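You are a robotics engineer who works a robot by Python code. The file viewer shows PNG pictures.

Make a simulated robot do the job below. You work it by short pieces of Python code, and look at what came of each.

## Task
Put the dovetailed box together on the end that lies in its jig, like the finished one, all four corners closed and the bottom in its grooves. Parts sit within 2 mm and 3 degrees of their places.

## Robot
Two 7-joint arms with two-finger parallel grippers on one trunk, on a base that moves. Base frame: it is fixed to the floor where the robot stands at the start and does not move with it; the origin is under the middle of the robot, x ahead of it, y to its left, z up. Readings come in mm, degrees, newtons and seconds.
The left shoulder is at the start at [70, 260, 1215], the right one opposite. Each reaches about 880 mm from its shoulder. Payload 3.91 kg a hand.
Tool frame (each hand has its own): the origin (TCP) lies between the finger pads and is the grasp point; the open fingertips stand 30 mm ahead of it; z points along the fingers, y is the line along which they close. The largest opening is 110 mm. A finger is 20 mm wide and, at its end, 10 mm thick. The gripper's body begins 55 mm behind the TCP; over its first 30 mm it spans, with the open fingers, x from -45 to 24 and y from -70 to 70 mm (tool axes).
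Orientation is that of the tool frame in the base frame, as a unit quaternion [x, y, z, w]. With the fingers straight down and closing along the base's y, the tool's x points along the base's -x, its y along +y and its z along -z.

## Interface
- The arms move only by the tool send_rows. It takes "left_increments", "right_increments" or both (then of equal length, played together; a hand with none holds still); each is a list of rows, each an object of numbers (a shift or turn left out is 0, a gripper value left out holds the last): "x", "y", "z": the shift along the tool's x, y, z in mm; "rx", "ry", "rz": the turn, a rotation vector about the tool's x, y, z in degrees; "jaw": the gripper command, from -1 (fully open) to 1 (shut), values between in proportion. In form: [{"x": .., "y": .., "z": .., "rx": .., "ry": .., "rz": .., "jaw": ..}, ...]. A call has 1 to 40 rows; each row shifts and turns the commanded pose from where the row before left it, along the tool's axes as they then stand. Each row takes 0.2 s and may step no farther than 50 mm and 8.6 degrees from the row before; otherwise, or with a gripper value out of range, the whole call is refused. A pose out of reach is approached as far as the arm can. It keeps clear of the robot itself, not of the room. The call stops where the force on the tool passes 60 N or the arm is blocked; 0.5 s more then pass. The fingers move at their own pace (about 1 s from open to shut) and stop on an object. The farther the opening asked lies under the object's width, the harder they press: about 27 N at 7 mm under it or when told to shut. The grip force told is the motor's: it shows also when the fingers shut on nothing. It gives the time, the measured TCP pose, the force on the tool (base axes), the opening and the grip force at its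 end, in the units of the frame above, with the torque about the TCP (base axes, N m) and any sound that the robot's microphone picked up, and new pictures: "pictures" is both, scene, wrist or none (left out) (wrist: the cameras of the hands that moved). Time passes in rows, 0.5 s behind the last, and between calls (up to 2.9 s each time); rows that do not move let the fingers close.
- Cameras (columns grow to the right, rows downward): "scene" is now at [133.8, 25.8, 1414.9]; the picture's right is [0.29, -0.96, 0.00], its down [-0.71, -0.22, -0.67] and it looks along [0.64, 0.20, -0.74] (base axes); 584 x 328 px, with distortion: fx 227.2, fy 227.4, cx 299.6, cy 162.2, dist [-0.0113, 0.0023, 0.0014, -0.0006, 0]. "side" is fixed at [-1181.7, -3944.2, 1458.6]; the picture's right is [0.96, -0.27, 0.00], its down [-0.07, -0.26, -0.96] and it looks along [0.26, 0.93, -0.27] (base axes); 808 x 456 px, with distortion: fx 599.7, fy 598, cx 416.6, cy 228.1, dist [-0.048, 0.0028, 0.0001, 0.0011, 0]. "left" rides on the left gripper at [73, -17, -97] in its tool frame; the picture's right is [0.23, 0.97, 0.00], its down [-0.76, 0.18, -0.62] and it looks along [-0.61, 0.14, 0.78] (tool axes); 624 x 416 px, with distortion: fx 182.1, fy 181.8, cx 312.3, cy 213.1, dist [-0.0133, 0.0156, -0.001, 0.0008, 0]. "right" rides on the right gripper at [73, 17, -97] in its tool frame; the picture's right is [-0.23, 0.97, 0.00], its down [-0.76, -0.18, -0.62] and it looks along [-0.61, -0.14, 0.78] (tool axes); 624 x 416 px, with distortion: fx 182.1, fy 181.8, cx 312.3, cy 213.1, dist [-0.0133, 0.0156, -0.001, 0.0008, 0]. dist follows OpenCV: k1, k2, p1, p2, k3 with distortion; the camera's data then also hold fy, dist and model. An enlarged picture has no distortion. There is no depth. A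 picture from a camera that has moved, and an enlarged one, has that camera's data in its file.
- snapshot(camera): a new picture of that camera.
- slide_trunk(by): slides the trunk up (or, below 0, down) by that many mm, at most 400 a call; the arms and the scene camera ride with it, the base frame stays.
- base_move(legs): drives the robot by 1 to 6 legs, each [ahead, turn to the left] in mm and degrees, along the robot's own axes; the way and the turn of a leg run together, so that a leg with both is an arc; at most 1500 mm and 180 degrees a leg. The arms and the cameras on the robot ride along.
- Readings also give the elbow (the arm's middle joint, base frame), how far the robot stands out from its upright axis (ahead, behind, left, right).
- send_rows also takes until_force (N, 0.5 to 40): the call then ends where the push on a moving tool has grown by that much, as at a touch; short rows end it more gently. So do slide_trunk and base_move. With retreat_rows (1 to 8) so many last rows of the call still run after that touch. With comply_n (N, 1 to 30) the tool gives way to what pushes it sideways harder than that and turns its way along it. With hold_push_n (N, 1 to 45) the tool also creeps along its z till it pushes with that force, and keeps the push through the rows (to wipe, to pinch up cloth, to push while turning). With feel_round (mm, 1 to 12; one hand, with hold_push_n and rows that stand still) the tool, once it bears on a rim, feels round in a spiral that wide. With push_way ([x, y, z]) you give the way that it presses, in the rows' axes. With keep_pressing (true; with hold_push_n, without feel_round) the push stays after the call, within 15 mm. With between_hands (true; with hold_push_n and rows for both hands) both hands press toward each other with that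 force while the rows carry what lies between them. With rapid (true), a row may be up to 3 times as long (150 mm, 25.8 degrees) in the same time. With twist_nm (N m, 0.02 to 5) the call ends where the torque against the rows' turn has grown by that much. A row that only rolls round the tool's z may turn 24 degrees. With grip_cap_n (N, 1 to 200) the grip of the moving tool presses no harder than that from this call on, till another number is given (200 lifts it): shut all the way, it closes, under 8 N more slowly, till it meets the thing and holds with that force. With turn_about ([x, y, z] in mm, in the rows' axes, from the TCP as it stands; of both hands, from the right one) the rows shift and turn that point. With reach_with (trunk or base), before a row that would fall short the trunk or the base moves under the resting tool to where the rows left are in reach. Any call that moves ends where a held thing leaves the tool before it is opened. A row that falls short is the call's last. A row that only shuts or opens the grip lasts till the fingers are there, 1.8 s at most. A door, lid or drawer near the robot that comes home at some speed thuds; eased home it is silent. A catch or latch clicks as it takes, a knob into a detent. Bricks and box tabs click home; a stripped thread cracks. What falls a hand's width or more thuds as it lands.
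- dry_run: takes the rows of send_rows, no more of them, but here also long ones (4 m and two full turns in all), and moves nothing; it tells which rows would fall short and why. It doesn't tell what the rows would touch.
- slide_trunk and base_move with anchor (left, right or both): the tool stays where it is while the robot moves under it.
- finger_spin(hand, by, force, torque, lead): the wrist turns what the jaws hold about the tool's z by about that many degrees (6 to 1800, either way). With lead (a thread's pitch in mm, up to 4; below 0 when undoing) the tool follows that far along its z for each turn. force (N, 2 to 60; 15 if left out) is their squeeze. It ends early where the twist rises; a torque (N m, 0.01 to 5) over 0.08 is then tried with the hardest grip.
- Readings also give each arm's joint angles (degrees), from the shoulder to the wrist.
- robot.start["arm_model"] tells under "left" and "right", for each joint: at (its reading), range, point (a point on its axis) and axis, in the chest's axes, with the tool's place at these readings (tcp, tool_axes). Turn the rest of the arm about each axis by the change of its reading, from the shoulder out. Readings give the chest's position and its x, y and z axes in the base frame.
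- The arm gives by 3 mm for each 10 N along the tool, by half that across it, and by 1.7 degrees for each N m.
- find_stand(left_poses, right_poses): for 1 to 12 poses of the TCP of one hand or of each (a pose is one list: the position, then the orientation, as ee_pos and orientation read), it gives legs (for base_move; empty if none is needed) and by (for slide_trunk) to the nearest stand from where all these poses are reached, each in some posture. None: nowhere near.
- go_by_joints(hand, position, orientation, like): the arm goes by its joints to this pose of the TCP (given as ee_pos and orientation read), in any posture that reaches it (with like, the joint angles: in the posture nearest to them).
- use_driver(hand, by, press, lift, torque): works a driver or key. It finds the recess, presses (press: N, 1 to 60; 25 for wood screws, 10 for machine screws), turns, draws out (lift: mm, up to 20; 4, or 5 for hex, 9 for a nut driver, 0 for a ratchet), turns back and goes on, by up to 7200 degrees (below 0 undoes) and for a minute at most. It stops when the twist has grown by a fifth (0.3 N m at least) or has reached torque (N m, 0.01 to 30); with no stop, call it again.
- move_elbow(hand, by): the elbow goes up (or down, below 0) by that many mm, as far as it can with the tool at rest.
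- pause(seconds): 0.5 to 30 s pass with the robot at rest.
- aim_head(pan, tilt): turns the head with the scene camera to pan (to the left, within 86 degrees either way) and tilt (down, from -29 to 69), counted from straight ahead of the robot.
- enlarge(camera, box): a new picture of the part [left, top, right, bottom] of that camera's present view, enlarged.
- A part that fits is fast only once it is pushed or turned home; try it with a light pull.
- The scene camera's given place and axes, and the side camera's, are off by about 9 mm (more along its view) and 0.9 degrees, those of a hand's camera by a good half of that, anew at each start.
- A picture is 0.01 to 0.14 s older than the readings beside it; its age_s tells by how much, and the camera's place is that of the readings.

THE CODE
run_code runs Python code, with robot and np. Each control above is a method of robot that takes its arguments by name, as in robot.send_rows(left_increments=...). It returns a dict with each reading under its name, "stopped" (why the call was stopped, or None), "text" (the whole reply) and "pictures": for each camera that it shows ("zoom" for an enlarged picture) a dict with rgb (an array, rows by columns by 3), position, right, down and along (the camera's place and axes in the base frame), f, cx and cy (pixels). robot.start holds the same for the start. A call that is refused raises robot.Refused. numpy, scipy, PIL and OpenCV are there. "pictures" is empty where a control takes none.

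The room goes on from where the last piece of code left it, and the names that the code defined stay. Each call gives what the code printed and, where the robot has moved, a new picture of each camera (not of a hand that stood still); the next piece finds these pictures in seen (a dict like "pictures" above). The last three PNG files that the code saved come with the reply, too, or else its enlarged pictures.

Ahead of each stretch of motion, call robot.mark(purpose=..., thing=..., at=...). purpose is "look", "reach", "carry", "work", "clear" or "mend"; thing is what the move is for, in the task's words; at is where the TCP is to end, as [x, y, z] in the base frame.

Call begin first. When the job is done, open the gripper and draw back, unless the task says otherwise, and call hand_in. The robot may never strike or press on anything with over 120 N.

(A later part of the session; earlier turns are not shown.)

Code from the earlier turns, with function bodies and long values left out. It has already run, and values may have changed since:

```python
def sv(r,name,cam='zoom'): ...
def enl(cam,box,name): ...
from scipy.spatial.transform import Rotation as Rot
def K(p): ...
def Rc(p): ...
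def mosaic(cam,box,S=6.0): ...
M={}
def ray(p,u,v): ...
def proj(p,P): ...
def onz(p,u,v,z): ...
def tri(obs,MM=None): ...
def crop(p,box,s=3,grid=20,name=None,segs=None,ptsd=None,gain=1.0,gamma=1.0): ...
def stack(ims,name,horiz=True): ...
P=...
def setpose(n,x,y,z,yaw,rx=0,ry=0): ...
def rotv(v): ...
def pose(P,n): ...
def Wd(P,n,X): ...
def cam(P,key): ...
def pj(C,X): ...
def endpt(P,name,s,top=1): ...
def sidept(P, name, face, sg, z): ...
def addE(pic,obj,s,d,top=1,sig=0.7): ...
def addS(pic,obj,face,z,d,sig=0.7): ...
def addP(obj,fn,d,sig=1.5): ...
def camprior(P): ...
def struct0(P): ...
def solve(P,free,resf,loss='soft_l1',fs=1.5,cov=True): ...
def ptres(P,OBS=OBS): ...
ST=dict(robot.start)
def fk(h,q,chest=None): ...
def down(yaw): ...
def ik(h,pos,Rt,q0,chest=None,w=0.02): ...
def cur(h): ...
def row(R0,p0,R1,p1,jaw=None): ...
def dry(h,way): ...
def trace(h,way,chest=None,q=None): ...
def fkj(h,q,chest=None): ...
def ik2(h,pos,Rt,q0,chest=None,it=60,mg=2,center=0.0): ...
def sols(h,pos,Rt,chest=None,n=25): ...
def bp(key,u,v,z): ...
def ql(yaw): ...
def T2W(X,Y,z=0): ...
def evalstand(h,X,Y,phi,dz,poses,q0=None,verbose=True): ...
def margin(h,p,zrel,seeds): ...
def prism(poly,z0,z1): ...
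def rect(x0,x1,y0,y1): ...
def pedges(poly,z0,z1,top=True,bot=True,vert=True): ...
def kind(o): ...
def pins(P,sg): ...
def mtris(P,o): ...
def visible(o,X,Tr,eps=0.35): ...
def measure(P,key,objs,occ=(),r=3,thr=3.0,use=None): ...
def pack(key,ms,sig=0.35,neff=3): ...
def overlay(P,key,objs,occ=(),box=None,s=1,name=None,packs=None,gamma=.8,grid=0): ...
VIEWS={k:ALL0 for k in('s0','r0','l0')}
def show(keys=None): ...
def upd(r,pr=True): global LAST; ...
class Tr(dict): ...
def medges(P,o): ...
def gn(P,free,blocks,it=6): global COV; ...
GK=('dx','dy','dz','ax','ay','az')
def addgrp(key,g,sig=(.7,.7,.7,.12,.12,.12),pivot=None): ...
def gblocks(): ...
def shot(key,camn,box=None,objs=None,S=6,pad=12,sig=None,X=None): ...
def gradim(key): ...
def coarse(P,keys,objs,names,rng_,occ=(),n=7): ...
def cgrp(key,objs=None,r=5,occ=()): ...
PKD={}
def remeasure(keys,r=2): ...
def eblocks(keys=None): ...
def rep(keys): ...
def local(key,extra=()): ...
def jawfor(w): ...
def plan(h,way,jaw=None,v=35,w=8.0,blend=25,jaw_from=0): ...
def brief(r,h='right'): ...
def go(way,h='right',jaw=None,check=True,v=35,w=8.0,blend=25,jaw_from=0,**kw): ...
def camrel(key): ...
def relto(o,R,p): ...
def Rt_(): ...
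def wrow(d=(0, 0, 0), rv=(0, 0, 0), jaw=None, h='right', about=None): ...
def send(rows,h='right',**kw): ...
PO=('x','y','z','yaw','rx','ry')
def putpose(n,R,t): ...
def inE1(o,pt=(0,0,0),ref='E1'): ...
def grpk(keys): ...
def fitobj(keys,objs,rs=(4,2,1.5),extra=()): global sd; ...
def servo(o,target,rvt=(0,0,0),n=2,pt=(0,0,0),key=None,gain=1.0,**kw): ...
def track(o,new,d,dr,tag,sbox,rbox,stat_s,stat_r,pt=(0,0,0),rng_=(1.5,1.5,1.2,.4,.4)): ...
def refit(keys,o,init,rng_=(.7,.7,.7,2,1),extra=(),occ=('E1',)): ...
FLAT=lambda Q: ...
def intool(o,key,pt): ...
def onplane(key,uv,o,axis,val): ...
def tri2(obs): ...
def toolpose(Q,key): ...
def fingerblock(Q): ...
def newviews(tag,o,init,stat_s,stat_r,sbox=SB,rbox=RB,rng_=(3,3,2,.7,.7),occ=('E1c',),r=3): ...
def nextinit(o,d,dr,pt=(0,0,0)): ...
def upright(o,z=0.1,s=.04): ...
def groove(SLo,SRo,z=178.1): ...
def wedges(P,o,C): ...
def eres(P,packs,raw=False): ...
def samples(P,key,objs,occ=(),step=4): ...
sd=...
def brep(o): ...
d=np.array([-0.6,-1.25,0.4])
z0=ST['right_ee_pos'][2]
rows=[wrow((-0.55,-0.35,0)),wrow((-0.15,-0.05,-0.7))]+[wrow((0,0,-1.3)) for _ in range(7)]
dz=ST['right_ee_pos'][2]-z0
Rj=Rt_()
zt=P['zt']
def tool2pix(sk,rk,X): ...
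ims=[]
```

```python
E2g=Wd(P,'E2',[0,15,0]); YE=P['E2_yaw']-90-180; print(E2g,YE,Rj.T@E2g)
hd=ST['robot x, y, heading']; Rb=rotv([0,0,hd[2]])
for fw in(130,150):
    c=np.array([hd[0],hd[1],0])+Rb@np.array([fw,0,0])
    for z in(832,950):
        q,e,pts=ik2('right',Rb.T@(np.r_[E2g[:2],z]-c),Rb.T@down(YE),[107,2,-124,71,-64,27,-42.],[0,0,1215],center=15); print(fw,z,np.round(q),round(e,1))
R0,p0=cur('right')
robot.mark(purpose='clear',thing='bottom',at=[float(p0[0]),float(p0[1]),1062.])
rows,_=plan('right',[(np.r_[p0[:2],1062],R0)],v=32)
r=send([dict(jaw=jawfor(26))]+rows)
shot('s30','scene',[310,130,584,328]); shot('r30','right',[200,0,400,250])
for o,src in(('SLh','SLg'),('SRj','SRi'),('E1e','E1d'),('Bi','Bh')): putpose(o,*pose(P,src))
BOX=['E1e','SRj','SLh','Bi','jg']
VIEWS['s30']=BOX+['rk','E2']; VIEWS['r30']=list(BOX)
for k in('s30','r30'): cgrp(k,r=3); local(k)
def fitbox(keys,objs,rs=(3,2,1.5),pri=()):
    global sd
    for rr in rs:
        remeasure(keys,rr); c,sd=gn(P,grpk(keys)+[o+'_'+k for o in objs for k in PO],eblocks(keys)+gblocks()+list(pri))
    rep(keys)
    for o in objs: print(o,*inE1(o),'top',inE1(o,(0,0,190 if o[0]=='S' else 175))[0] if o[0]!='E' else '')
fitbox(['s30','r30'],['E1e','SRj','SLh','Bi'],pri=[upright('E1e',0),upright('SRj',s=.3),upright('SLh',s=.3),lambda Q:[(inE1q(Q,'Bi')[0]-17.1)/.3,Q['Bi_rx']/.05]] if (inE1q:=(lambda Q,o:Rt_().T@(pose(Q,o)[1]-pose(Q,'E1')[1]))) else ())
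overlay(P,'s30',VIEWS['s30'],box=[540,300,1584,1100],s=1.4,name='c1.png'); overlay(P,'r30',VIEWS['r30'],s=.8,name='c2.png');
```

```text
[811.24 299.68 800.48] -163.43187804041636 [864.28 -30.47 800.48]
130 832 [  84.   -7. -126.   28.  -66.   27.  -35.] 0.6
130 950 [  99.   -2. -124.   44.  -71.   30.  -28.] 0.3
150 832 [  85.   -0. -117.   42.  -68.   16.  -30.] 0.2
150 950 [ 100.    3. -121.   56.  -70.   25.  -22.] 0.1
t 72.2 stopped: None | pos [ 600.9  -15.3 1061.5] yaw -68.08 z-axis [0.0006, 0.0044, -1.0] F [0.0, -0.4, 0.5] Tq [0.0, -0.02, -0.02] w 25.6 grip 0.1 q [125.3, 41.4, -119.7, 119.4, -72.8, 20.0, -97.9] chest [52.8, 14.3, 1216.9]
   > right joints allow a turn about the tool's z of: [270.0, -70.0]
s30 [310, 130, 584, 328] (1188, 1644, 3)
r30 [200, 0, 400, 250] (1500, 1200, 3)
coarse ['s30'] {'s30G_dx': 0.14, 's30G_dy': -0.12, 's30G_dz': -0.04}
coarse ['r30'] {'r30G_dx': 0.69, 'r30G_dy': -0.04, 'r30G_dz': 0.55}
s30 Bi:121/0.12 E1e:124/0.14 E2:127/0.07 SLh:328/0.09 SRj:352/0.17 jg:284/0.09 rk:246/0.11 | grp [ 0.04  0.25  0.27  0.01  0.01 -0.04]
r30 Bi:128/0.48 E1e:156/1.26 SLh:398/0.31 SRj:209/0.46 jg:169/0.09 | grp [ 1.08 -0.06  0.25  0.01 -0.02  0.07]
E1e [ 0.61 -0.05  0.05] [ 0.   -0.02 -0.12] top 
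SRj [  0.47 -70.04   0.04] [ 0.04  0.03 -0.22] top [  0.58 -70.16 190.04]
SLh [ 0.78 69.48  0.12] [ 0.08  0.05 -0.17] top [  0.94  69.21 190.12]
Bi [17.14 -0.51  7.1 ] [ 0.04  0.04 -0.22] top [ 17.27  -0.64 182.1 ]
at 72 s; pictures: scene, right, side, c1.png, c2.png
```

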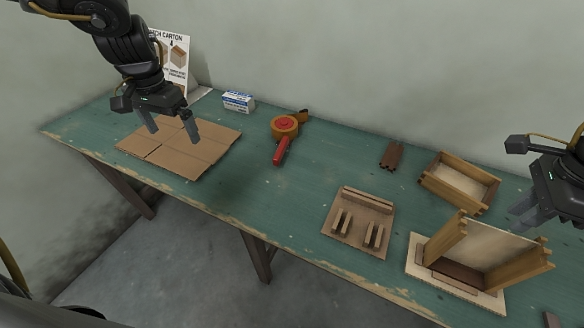

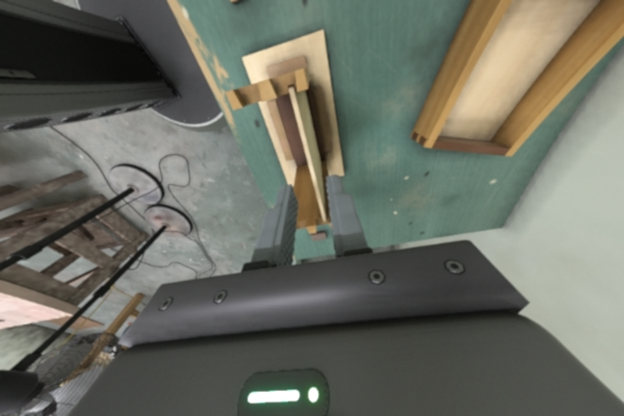

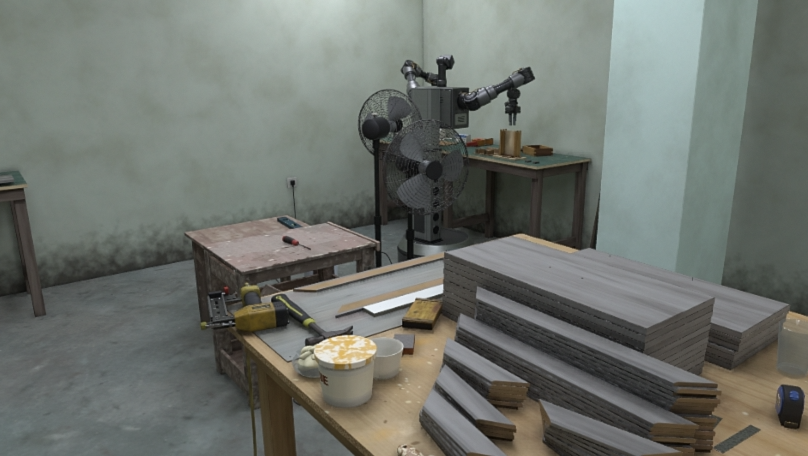

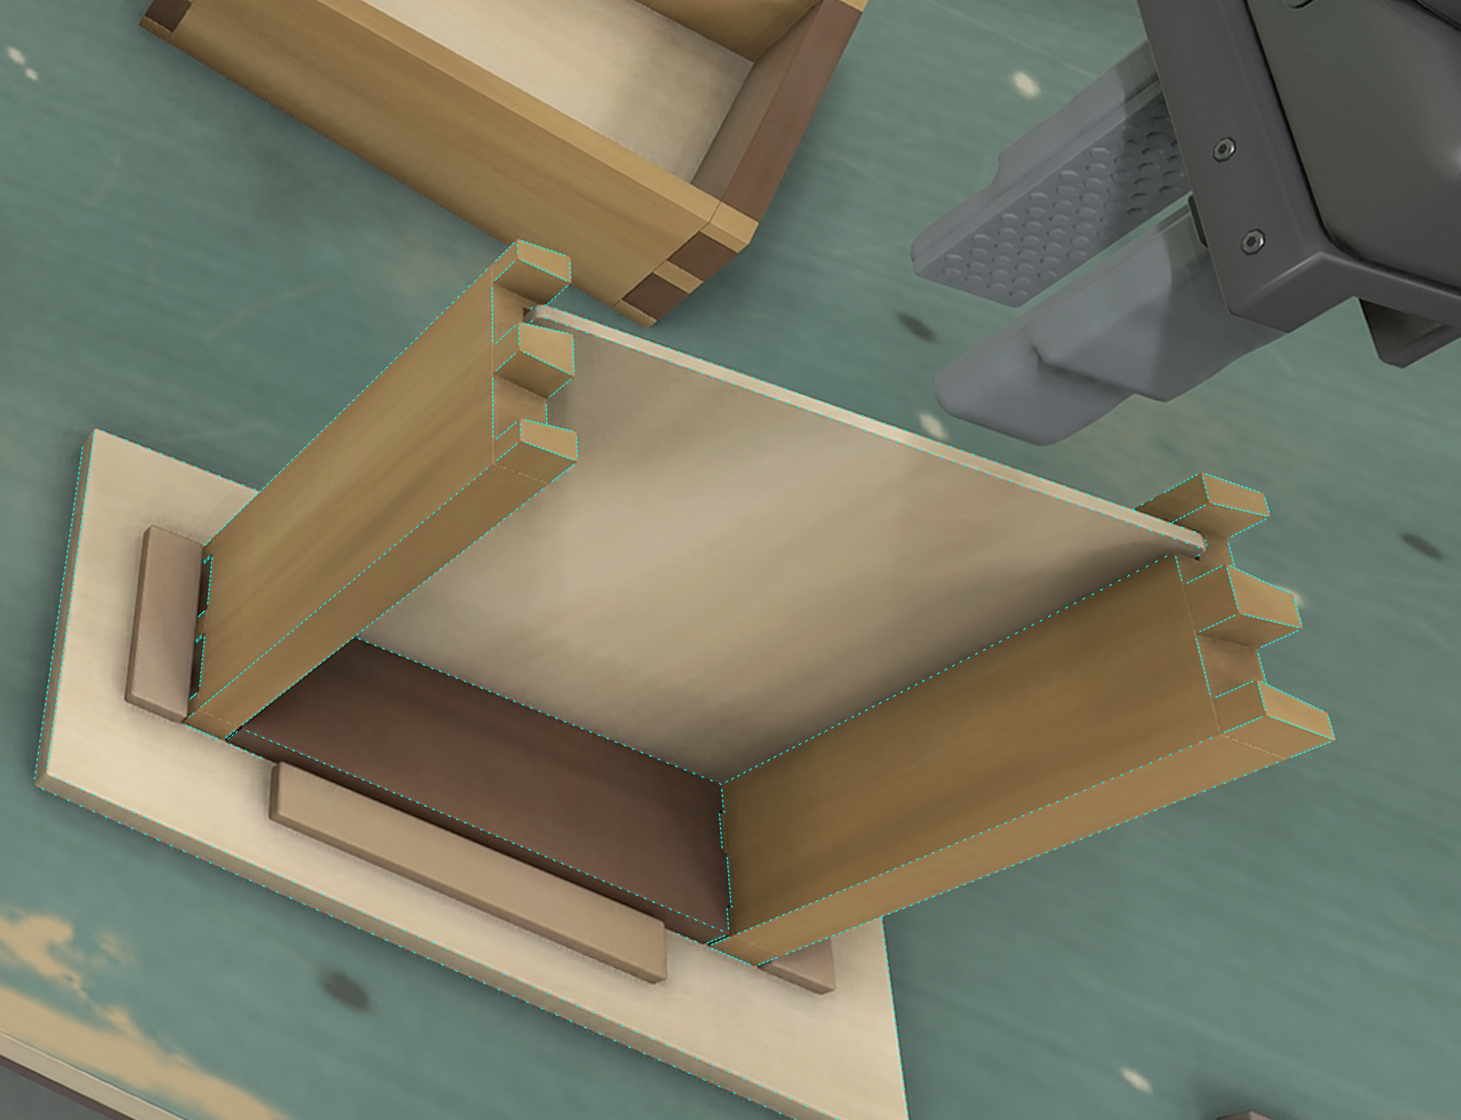

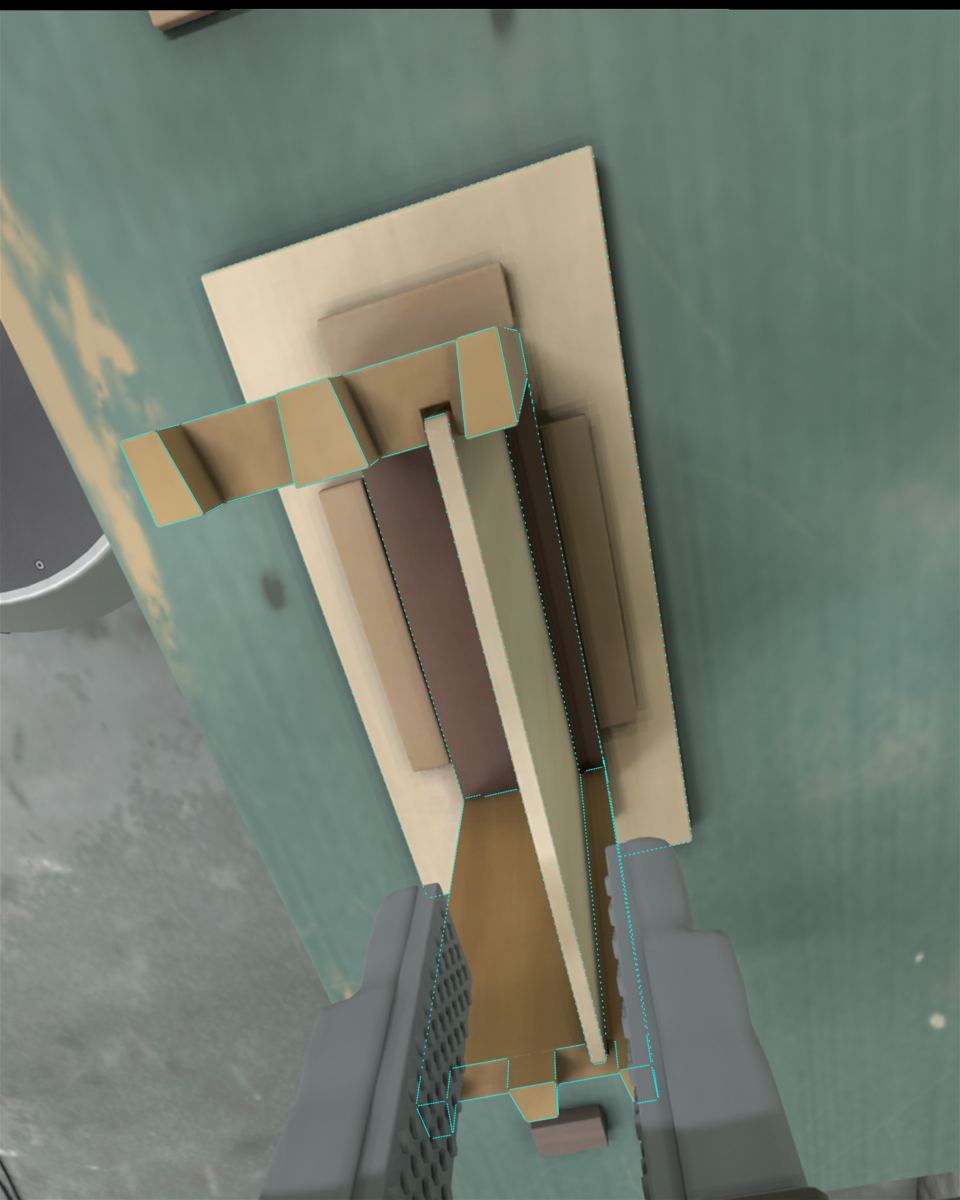

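```python
robot.mark(purpose='reach',thing='last end lying behind the rack',at=[float(E2g[0]),float(E2g[1]),832.5])
r=upd(robot.base_move(legs=[[150,0]]),False); brief(r); print(ST['robot x, y, heading'])
R0,p0=cur('right')
pre=np.r_[E2g[:2],885]
back=Rj@np.array([-35.,0,0])
way=[(pre+back+[0,0,75],YE+12),(pre,YE)]
rows,pts=plan('right',way,jawfor(84),v=35,blend=30); print(len(rows),robot.dry_run(right_increments=rows+[dict(z=40),dict(z=13)])['text']); print((pts@Rj))
```

```text
t 73.7 stopped: None | pos [ 729.4   57.2 1063.2] yaw -68.24 z-axis [0.005, 0.0038, -1.0] F [0.5, -0.7, 0.3] Tq [0.0, -0.01, 0.0] w 25.6 grip 0.0 q [125.3, 41.3, -119.7, 119.4, -72.8, 19.9, -97.9] chest [178.5, 86.2, 1215.7]
[180.9, 89.3, 29.5]
15 every row is in reach
[[ 702.07 -215.78 1058.93]
 [ 714.27 -198.01 1049.44]
 [ 726.47 -180.24 1039.95]
 [ 738.67 -162.46 1030.47]
 [ 750.87 -144.69 1020.98]
 [ 763.07 -126.92 1011.49]
 [ 775.27 -109.15 1002.  ]
 [ 787.47  -91.37  992.51]
 [ 799.68  -73.6   983.03]
 [ 811.88  -55.83  973.54]
 [ 824.24  -39.51  962.34]
 [ 837.49  -31.31  941.64]
 [ 851.55  -30.47  912.29]
 [ 860.04  -30.47  894.1 ]
 [ 864.28  -30.47  885.  ]]
at 74 s; pictures: scene, right, left, side
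```

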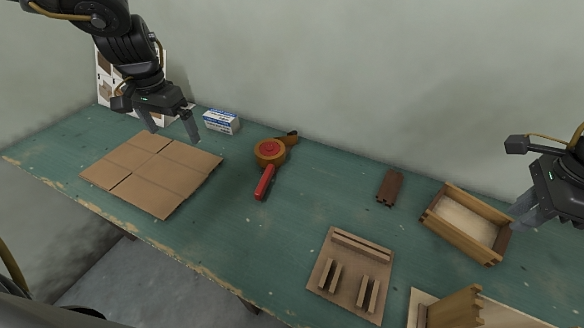

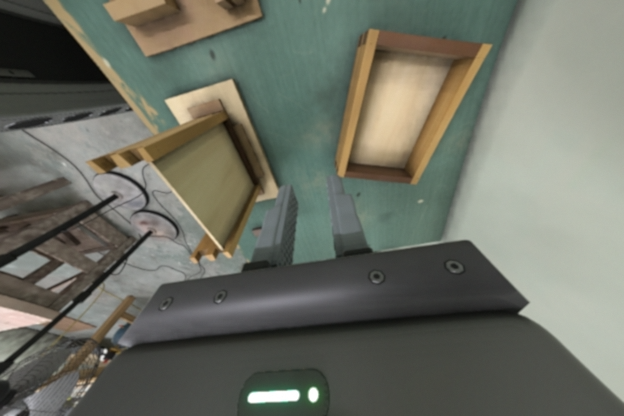

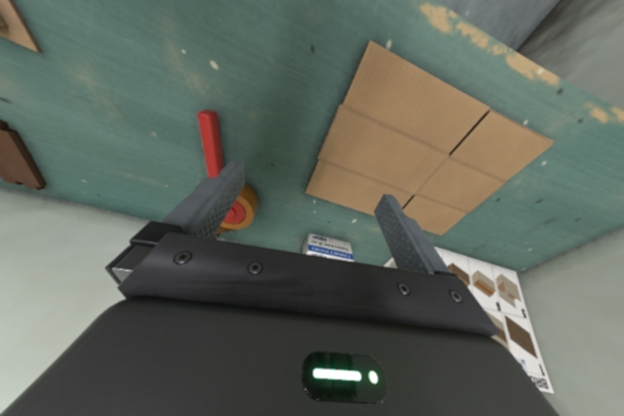

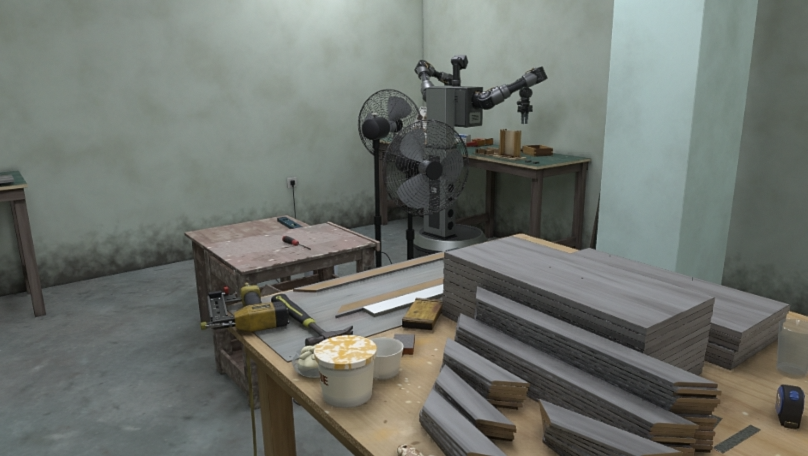

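```python
shot('s31','scene',[295,155,430,328],sig=(2,2,.8,.1,.1,.3)); VIEWS['s31']=['rk','E2','jg']; cgrp('s31',r=6); local('s31'); rep(['s31'])
g='s31G'; dR=rotv([P[g+'_ax'],P[g+'_ay'],P[g+'_az']]); piv=M['s31']['pivot']; dd=np.array([P[g+'_dx'],P[g+'_dy'],P[g+'_dz']])
E2r=piv+dR.T@(E2g-dd-piv); print('end, as the readings count',E2r,E2r-E2g)
if np.linalg.norm(E2r-E2g)<6:
    pre=np.r_[E2r[:2],872]
    r=go([(pre+back+[0,0,80],YE+12),(pre,YE)],jaw=jawfor(84),v=35,blend=30)
    r=upd(robot.pause(seconds=0.6),False)
    shot('r32','right',[150,0,480,260],S=4,sig=(2,2,1,.15,.15,.3)); VIEWS['r32']=['E2','rk']; cgrp('r32',['E2'],r=5); local('r32'); rep(['r32'])
    shot('s32','scene',[295,120,450,328],sig=(2,2,.8,.1,.1,.3)); VIEWS['s32']=['rk','E2','jg']; cgrp('s32',r=6); local('s32'); rep(['s32'])
    Rt0,pt0=camrel('r32'); Re,te=pose(P,'E2'); print('TCP in the end frame',Re.T@(pt0-te),np.degrees(Rot.from_matrix(Re.T@Rt0@down(90).T).as_rotvec()))
    overlay(P,'r32',VIEWS['r32'],name='c1.png'); overlay(P,'s32',VIEWS['s32'],name='c2.png',s=.8)
```

```text
s31 [295, 155, 430, 328] (1038, 810, 3)
coarse ['s31'] {'s31G_dx': 0.22, 's31G_dy': 0.65, 's31G_dz': 0.36}
s31 E2:204/0.10 jg:93/0.11 rk:142/0.09 | grp [ 0.11  1.03  0.24 -0.01 -0.02 -0.04]
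end, as the readings count [810.85 299.17 800.08] [-0.39 -0.51 -0.4 ]
t 77.1 stopped: None | pos [811.4 301.5 870.1] yaw -163.32 z-axis [-0.0037, -0.0026, -1.0] F [0.4, -1.0, 0.3] Tq [-0.04, 0.0, 0.01] w 84.0 grip 0.0 q [90.4, 0.4, -120.0, 46.4, -67.8, 20.6, -27.0] chest [182.3, 87.6, 1218.5]
   > right joints allow a turn about the tool's z of: [210.0, -160.0]
r32 [150, 0, 480, 260] (1040, 1320, 3)
coarse ['r32'] {'r32G_dx': -8.7, 'r32G_dy': -5.37, 'r32G_dz': -13.23}
r32 E2:21/0.42 | grp [ 2.41 -7.94 -0.75 -0.09  0.1  -1.41]
s32 [295, 120, 450, 328] (1248, 930, 3)
coarse ['s32'] {'s32G_dx': 0.02, 's32G_dy': 0.69, 's32G_dz': 0.07}
s32 jg:101/0.10 rk:136/0.06 | grp [-0.86  0.63 -0.73  0.04 -0.13 -0.04]
TCP in the end frame [-6.31 14.44 69.07] [ 0.35  0.17 -1.3 ]
at 78 s; pictures: scene, right, side, c1.png, c2.png
```

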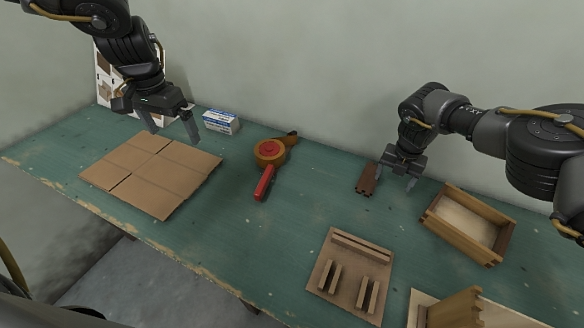

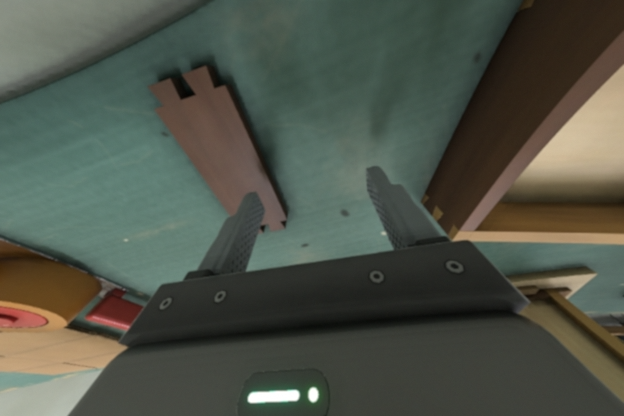

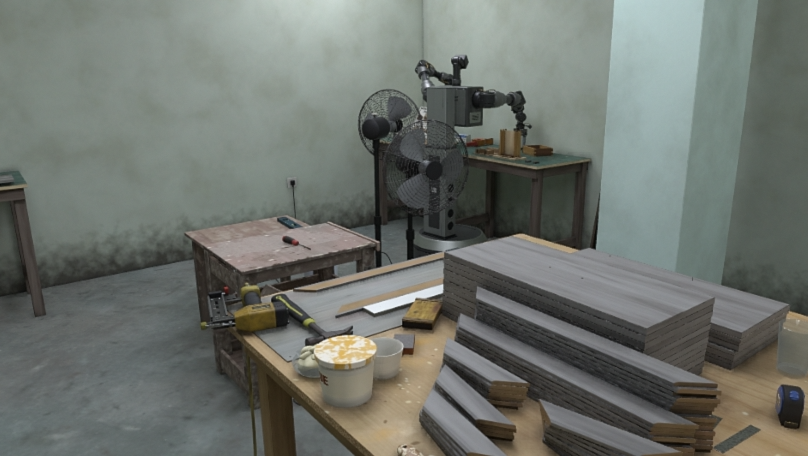

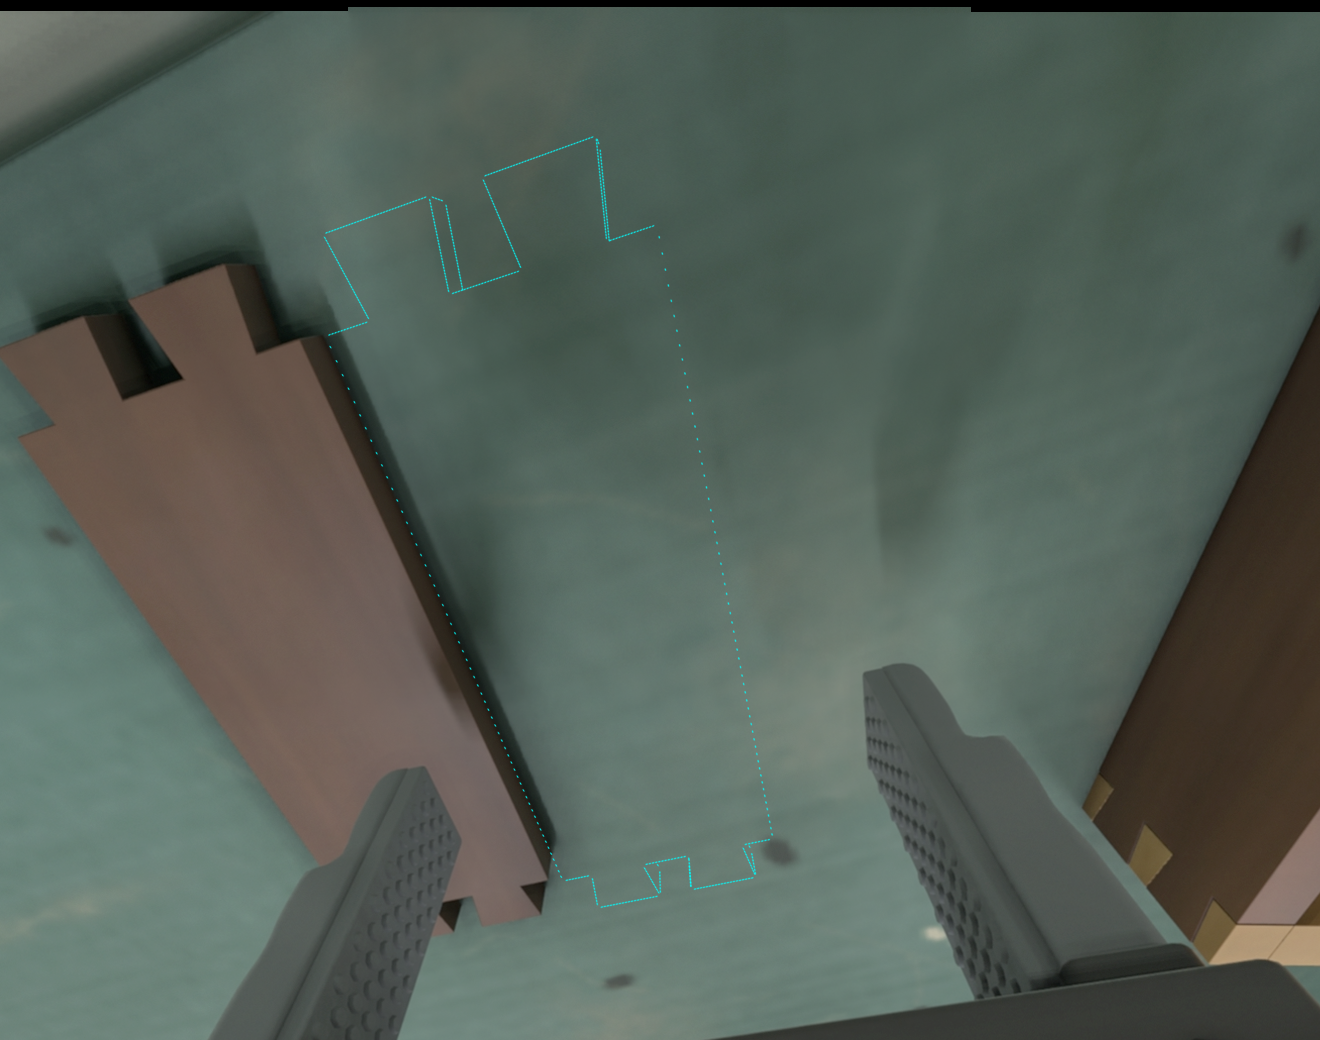

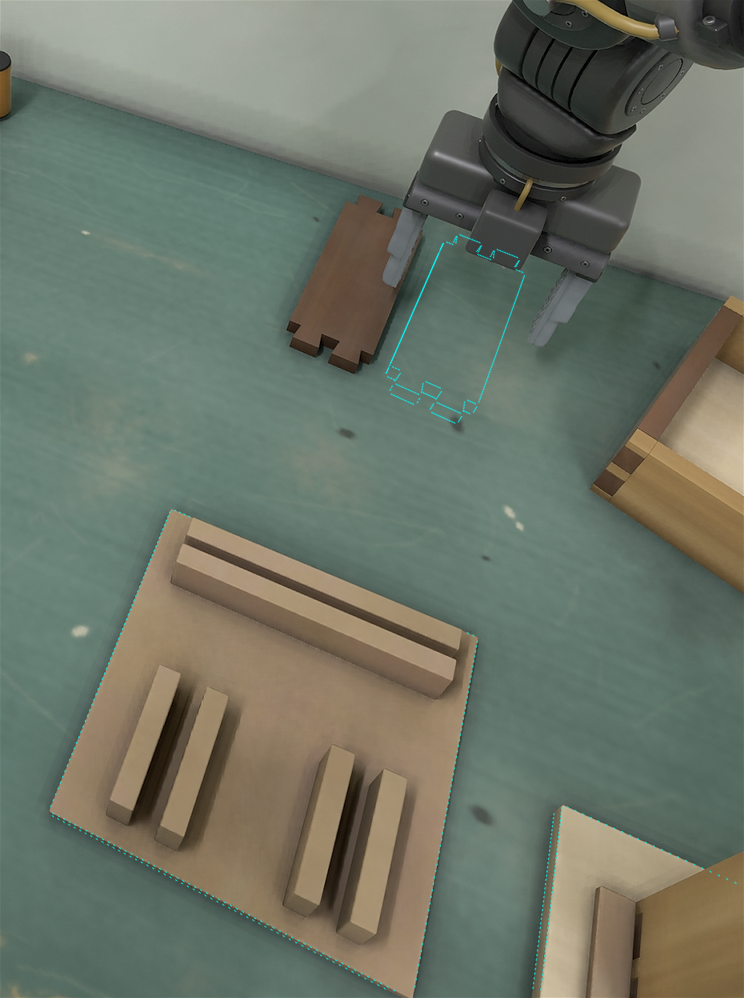

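```python
print(LAST['text'][-600:])
putpose('E2a',rotv([0,0,P['E2_yaw']]),bp('s32',*(np.array([345,280])/.8),zt+11.8)-[0,0,11.8])
for k in GK: P['r32G_'+k]=0.; P['s32G_'+k]=P['s31G_'+k]
VIEWS['s32']=['rk','jg']; local('s32')
coarse(P,['s32','r32'],['E2a'],['E2a_x','E2a_y','E2a_yaw'],(8,8,6))
VIEWS['s32']=['rk','jg','E2a']; VIEWS['r32']=['E2a']
flat2=lambda o:(lambda Q:[(Q[o+'_z']-Q['E2_z'])/.1,Q[o+'_rx']/.03,Q[o+'_ry']/.03])
for rr in(6,3,2):
    remeasure(['s32','r32'],rr); c,sd=gn(P,grpk(['s32','r32'])+['E2a_'+k for k in PO],eblocks(['s32','r32'])+gblocks()+[flat2('E2a')])
rep(['s32','r32']); print('new',Rj.T@pose(P,'E2a')[1],P['E2a_yaw'],'old',Rj.T@pose(P,'E2')[1],P['E2_yaw'])
Rt0,pt0=camrel('r32'); Re,te=pose(P,'E2a'); print('TCP in the end frame',Re.T@(pt0-te),np.degrees(Rot.from_matrix(Re.T@Rt0@down(90).T).as_rotvec()))
r=upd(robot.pause(seconds=2.0),False)
shot('r33','right',[130,0,460,260],S=4,sig=(2,2,1,.15,.15,.3)); VIEWS['r33']=['E2a']
for k in GK: P['r33G_'+k]=P['r32G_'+k]
local('r33'); rep(['r33'])
overlay(P,'r33',VIEWS['r33'],name='c1.png',s=.8)
M['sw']=mosaic('scene',[0,0,584,328],S=2.5); crop(M['sw'],[0,0,1460,820],1,grid=0,name='c2.png',gamma=.8)
M['side1']=mosaic('side',[400,30,620,200],S=6); crop(M['side1'],[0,0,1320,1020],1,grid=0,name='c3.png',gamma=.8);
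```

```text
11.2, 301.7, 870.3]
right_orientation: [0.989, 0.145, -0.002, 0.001]
right_force: [0.0, 0.9, 0.9]
right_mean force: [-0.08, -0.02, -0.17]
right_torque: [0.03, 0.0, -0.02]
right_width: 84.0
right_finger_force: 0.1
right_joint angles: [90.4, 0.5, -119.9, 46.6, -67.8, 20.4, -26.9]
right_elbow: [689.5, 107.5, 1204.9]
trunk travel left (down, up): [-726.0, 214.0]
robot x, y, heading: [180.8, 89.3, 29.5]
stands out: [747.0, 284.0, 607.0, 328.0]
chest position: [182.3, 87.7, 1218.5]
chest axes: [[0.8681, 0.4963, -0.0002], [-0.4963, 0.8681, -0.0001], [0.0001, 0.0002, 1.0]]
head pan, tilt: [17.0, 47.9]
coarse ['s32', 'r32'] {'E2a_x': 10.33, 'E2a_y': -4.33, 'E2a_yaw': 1.73}
s32 E2a:147/0.09 jg:101/0.12 rk:134/0.08 | grp [-0.03  1.1   0.1  -0.01 -0.02 -0.05]
r32 E2a:382/0.12 | grp [ 1.87  1.49 -0.12 -0.04  0.04  0.01]
new [887.57  39.61 800.49] 108.34140291223014 old [879.21 -31.97 800.47] 106.56812195958364
TCP in the end frame [-68.76  15.54  69.7 ] [ 0.31  0.1  -1.65]
r33 [130, 0, 460, 260] (1040, 1320, 3)
r33 E2a:402/0.14 | grp [ 1.88  1.6  -0.13 -0.06  0.04  0.02]
at 80 s; pictures: scene, side, c1.png, c2.png, c3.png
```

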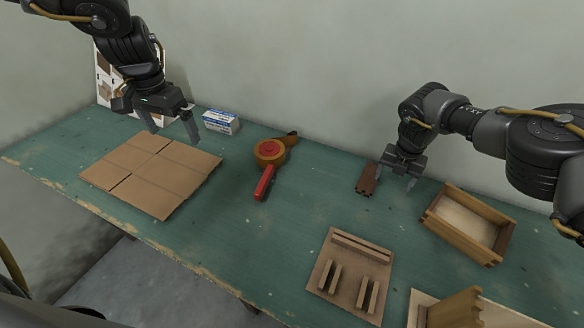

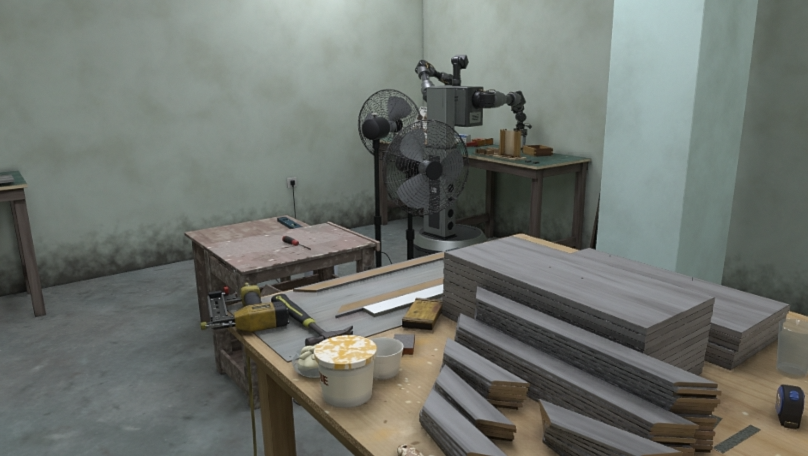

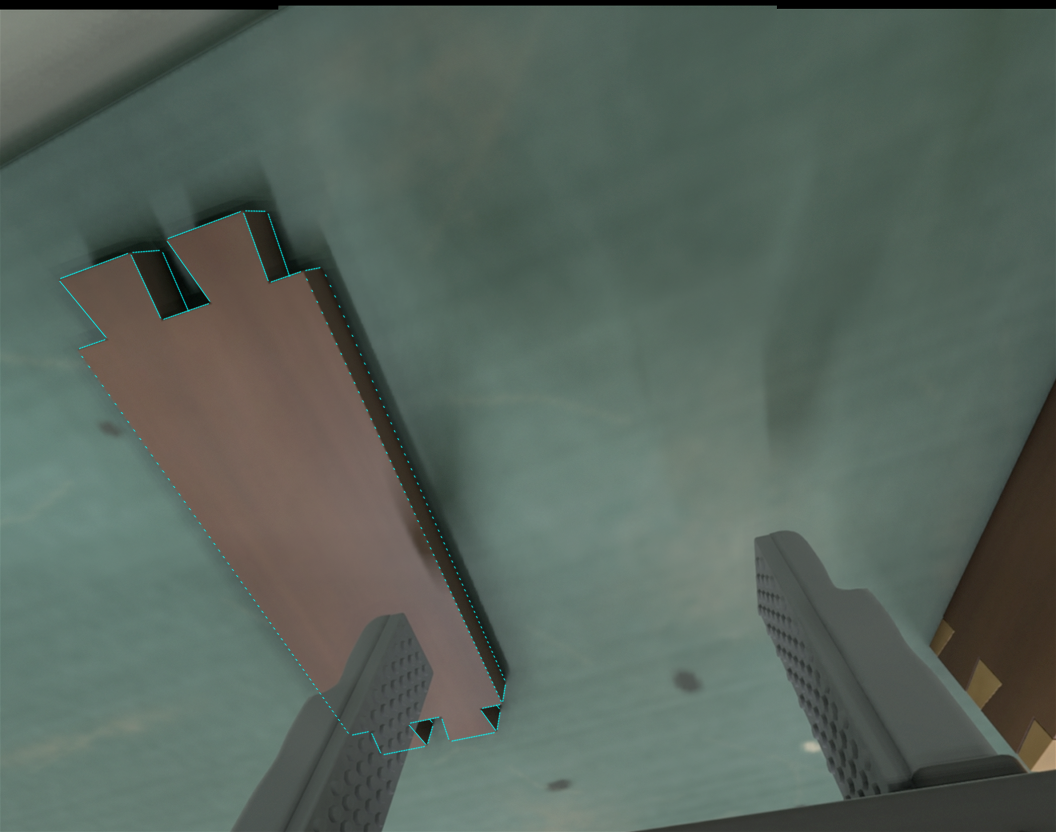

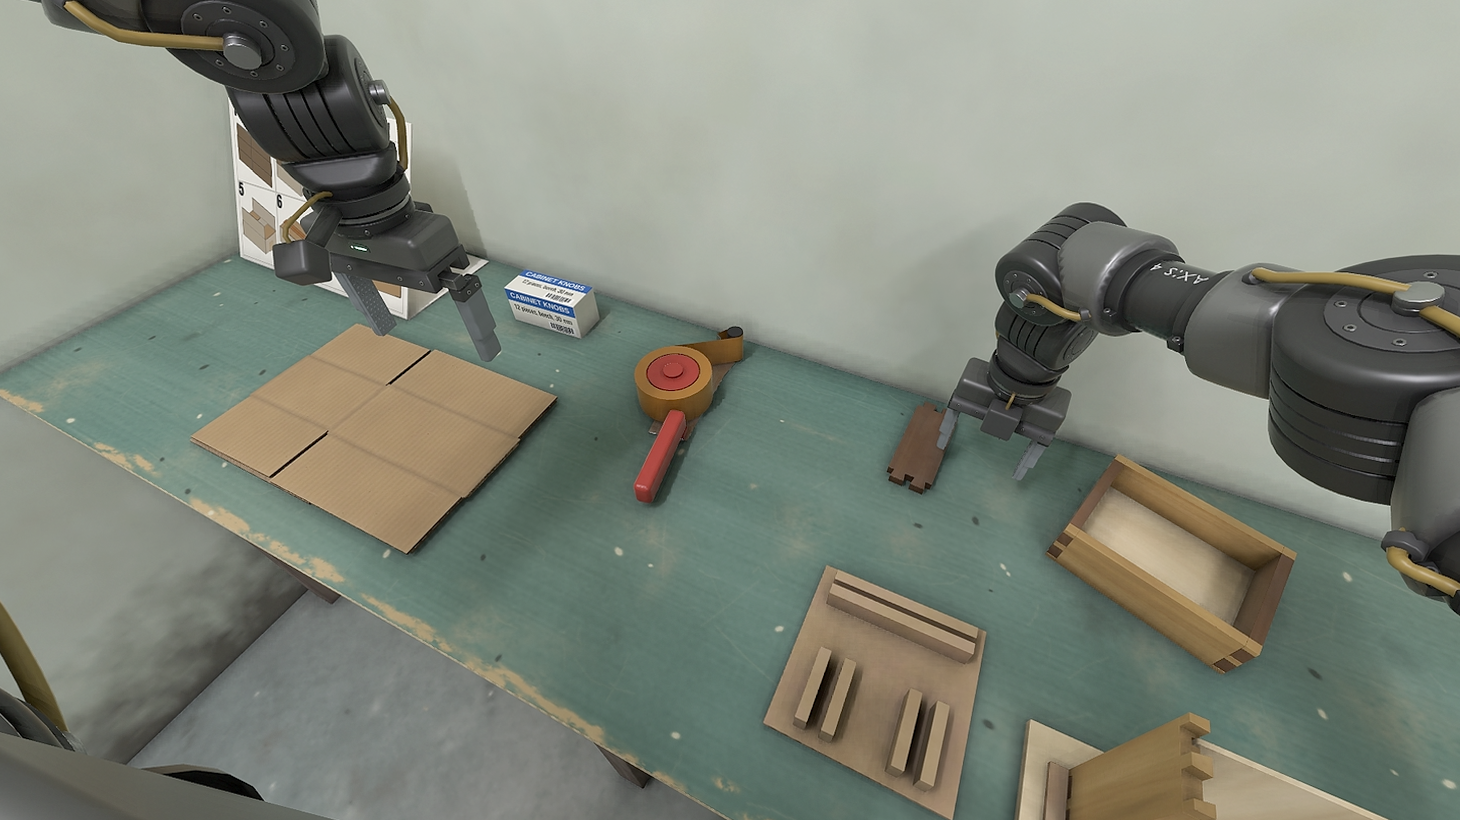

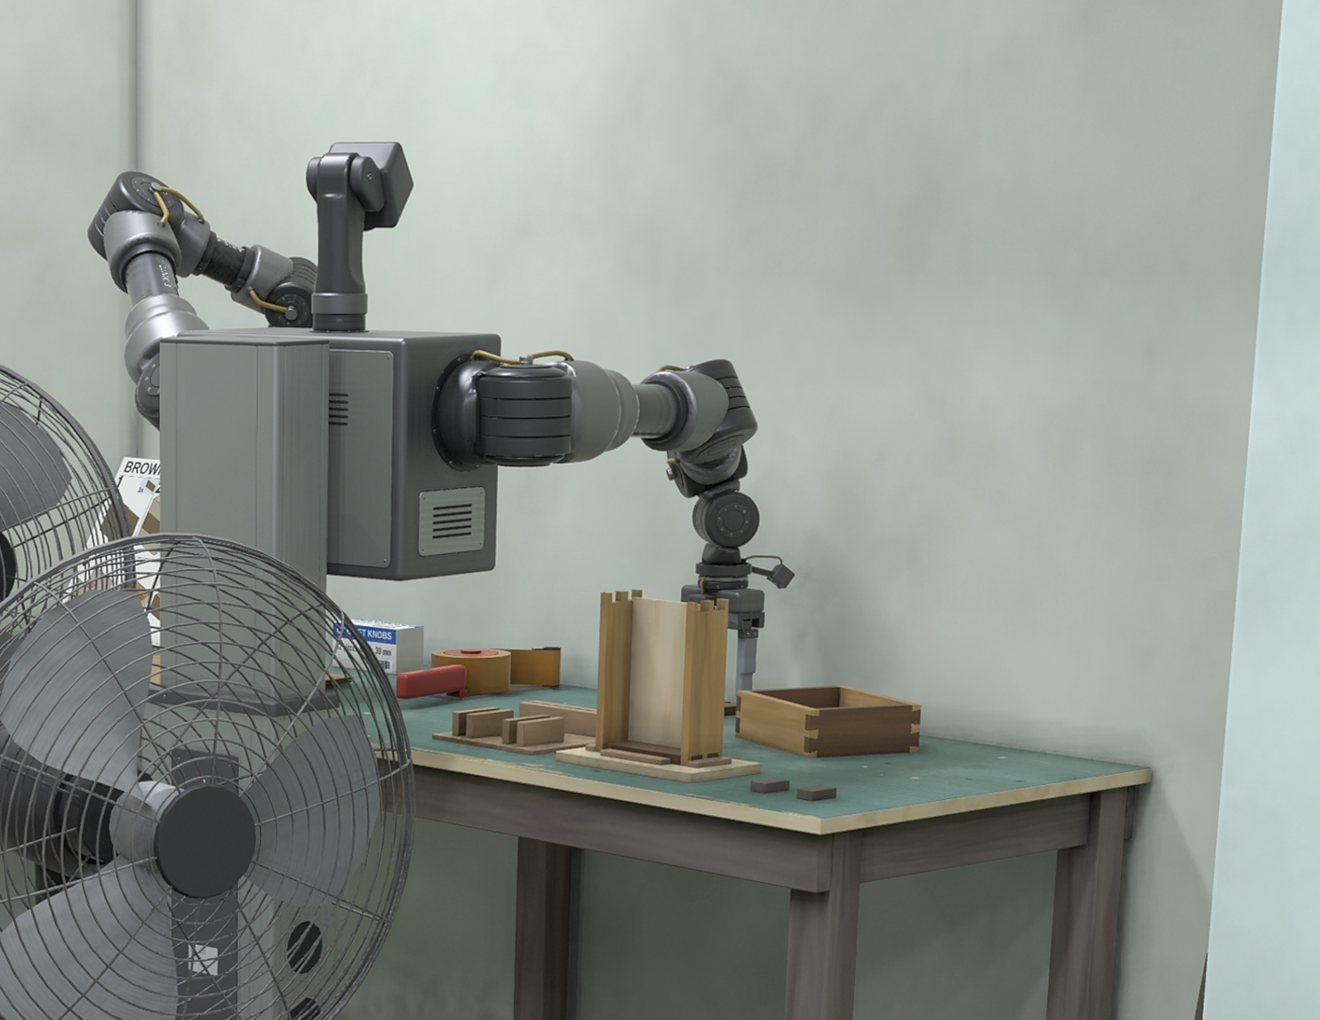

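```python
E2g=Wd(P,'E2a',[0,19,0]); YE=P['E2a_yaw']-270
off=camrel('r33')[1]-cur('right')[1]; print(off,Rj.T@E2g)
tg=np.r_[E2g[:2],853]-off*[.7,.7,0]
robot.mark(purpose='reach',thing='last end, at its new place',at=[float(tg[0]),float(tg[1]),832.5])
way=[(tg+[0,0,17],YE),(tg,YE)]
rows,pts=plan('right',way,v=25,blend=12); print(robot.dry_run(right_increments=rows+[dict(z=22)])['text'])
r=go(way,v=25,blend=12)
if r:
    r=upd(robot.pause(seconds=0.6),False)
    shot('r34','right',[180,0,420,260],S=4,sig=(2,2,1,.15,.15,.3)); VIEWS['r34']=['E2a']; cgrp('r34',r=4); local('r34')
    shot('s34','scene',[295,120,450,328],sig=(2,2,.8,.1,.1,.3)); VIEWS['s34']=['rk','E2a','jg']; cgrp('s34',r=3); local('s34'); rep(['r34','s34'])
    Rt0,pt0=camrel('r34'); Re,te=pose(P,'E2a'); print('TCP in the end frame',Re.T@(pt0-te),np.degrees(Rot.from_matrix(Re.T@Rt0@down(90).T).as_rotvec()))
    overlay(P,'r34',VIEWS['r34'],name='c1.png',s=.8)
```

```text
[ 1.88  1.6  -0.13] [868.61  40.92 800.49]
every row is in reach
t 81.3 stopped: None | pos [787.3 365.9 852.9] yaw -161.70 z-axis [-0.002, -0.0003, -1.0] F [-0.4, 0.2, 0.0] Tq [-0.04, -0.01, 0.0] w 84.0 grip 0.0 q [85.2, -16.8, -139.3, 22.4, -61.8, 41.0, -26.6] chest [182.3, 87.7, 1218.5]
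   > right joints allow a turn about the tool's z of: [200.0, -160.0]
r34 [180, 0, 420, 260] (1040, 960, 3)
coarse ['r34'] {'r34G_dx': 0.95, 'r34G_dy': 1.25, 'r34G_dz': 0.29}
s34 [295, 120, 450, 328] (1248, 930, 3)
coarse ['s34'] {'s34G_dx': 0.14, 's34G_dy': 0.67, 's34G_dz': 0.17}
r34 E2a:414/0.27 | grp [ 1.18  1.17  0.22 -0.01  0.28  0.12]
s34 E2a:142/0.10 jg:101/0.11 rk:136/0.07 | grp [-0.13  1.18  0.09 -0.02 -0.04 -0.05]
TCP in the end frame [-0.45 18.91 52.54] [ 0.39 -0.09  0.08]
at 82 s; pictures: scene, right, side, c1.png
```

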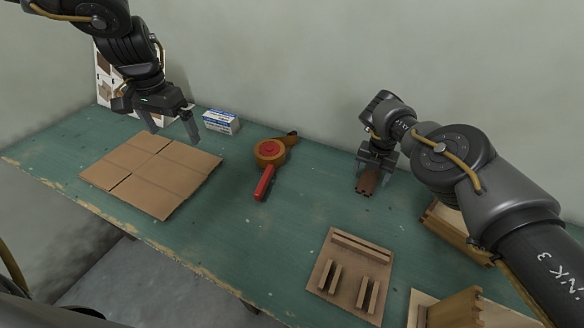

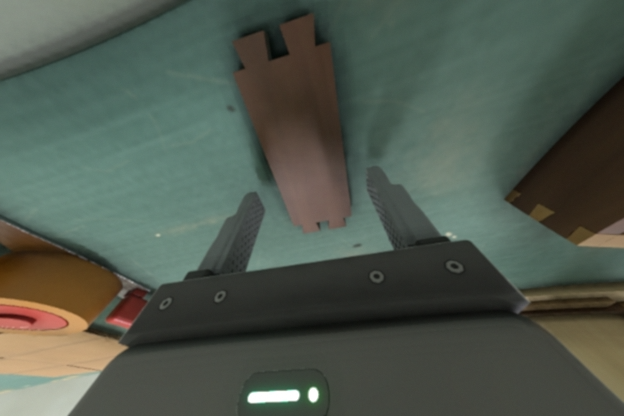

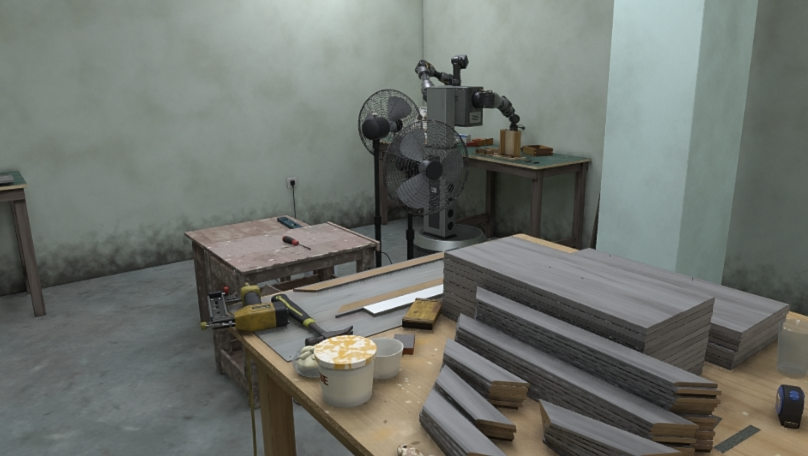

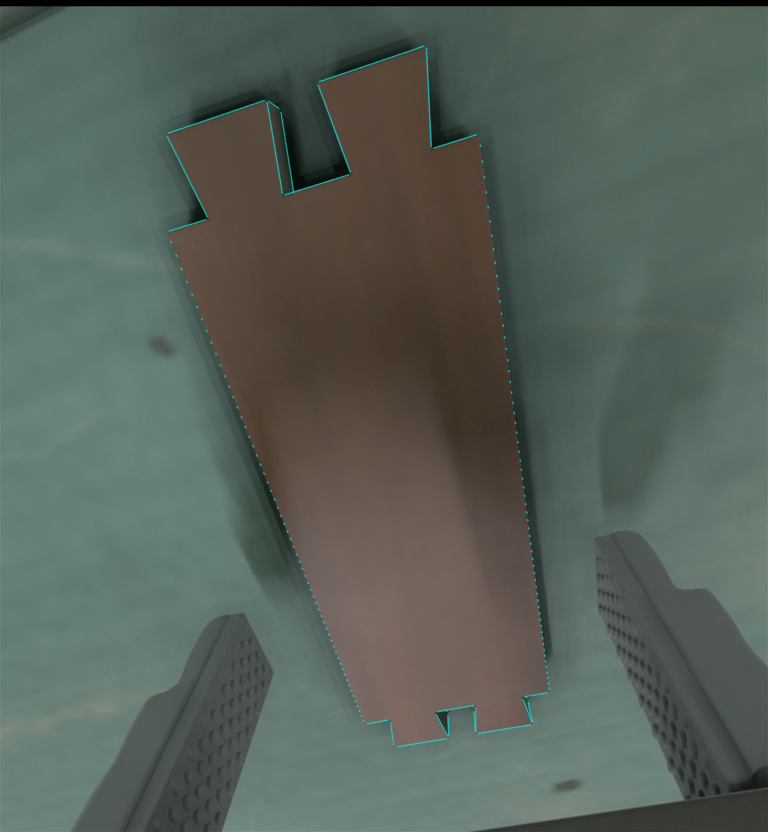

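```python
rows=[dict(z=5.0),dict(z=5.0),dict(z=5.0),dict(z=4.0,jaw=jawfor(74)),dict(z=2.1)]
r=send(rows,until_force=8)
shot('r35','right',[180,0,420,260],S=4,sig=(2,2,1,.15,.15,.3)); VIEWS['r35']=['E2a']; cgrp('r35',r=3); local('r35'); rep(['r35'])
Rt0,pt0=camrel('r35'); Re,te=pose(P,'E2a'); rel=Re.T@(pt0-te); print('TCP in the end frame',rel,np.degrees(Rot.from_matrix(Re.T@Rt0@down(90).T).as_rotvec()))
if abs(rel[0])<3 and 29<rel[2]<33.5 and np.median(np.abs(eres(P,PKD['r35'],True)[0]))<0.6 and len(PKD['r35'][0][2])>150:
    r=send([dict(jaw=1.0),{}])
overlay(P,'r35',VIEWS['r35'],name='c1.png',s=.7);
```

```text
t 83.4 stopped: None | pos [786.9 364.8 831.2] yaw -161.70 z-axis [-0.004, -0.0006, -1.0] F [0.4, 1.0, -0.1] Tq [0.0, 0.03, -0.02] w 73.6 grip 0.1 q [83.9, -16.9, -144.1, 23.7, -56.0, 43.1, -21.4] chest [182.5, 88.1, 1214.9]
   > right joints allow a turn about the tool's z of: [200.0, -160.0]
r35 [180, 0, 420, 260] (1040, 960, 3)
coarse ['r35'] {'r35G_dx': 1.84, 'r35G_dy': 1.67, 'r35G_dz': -0.16}
r35 E2a:463/0.27 | grp [ 1.87  1.67 -0.2   0.03  0.18  0.01]
TCP in the end frame [-1.05 18.7  30.52] [ 0.39 -0.11 -0.03]
t 84.3 stopped: None | pos [786.  365.6 831.4] yaw -161.70 z-axis [-0.0023, 0.0017, -1.0] F [0.3, 0.1, 0.2] Tq [-0.04, 0.01, -0.02] w 57.5 grip 26.7 q [84.1, -16.3, -141.9, 24.6, -57.1, 41.0, -22.4] chest [182.4, 88.2, 1214.9]
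   > right joints allow a turn about the tool's z of: [200.0, -160.0]
at 84 s; pictures: scene, right, side, c1.png
```

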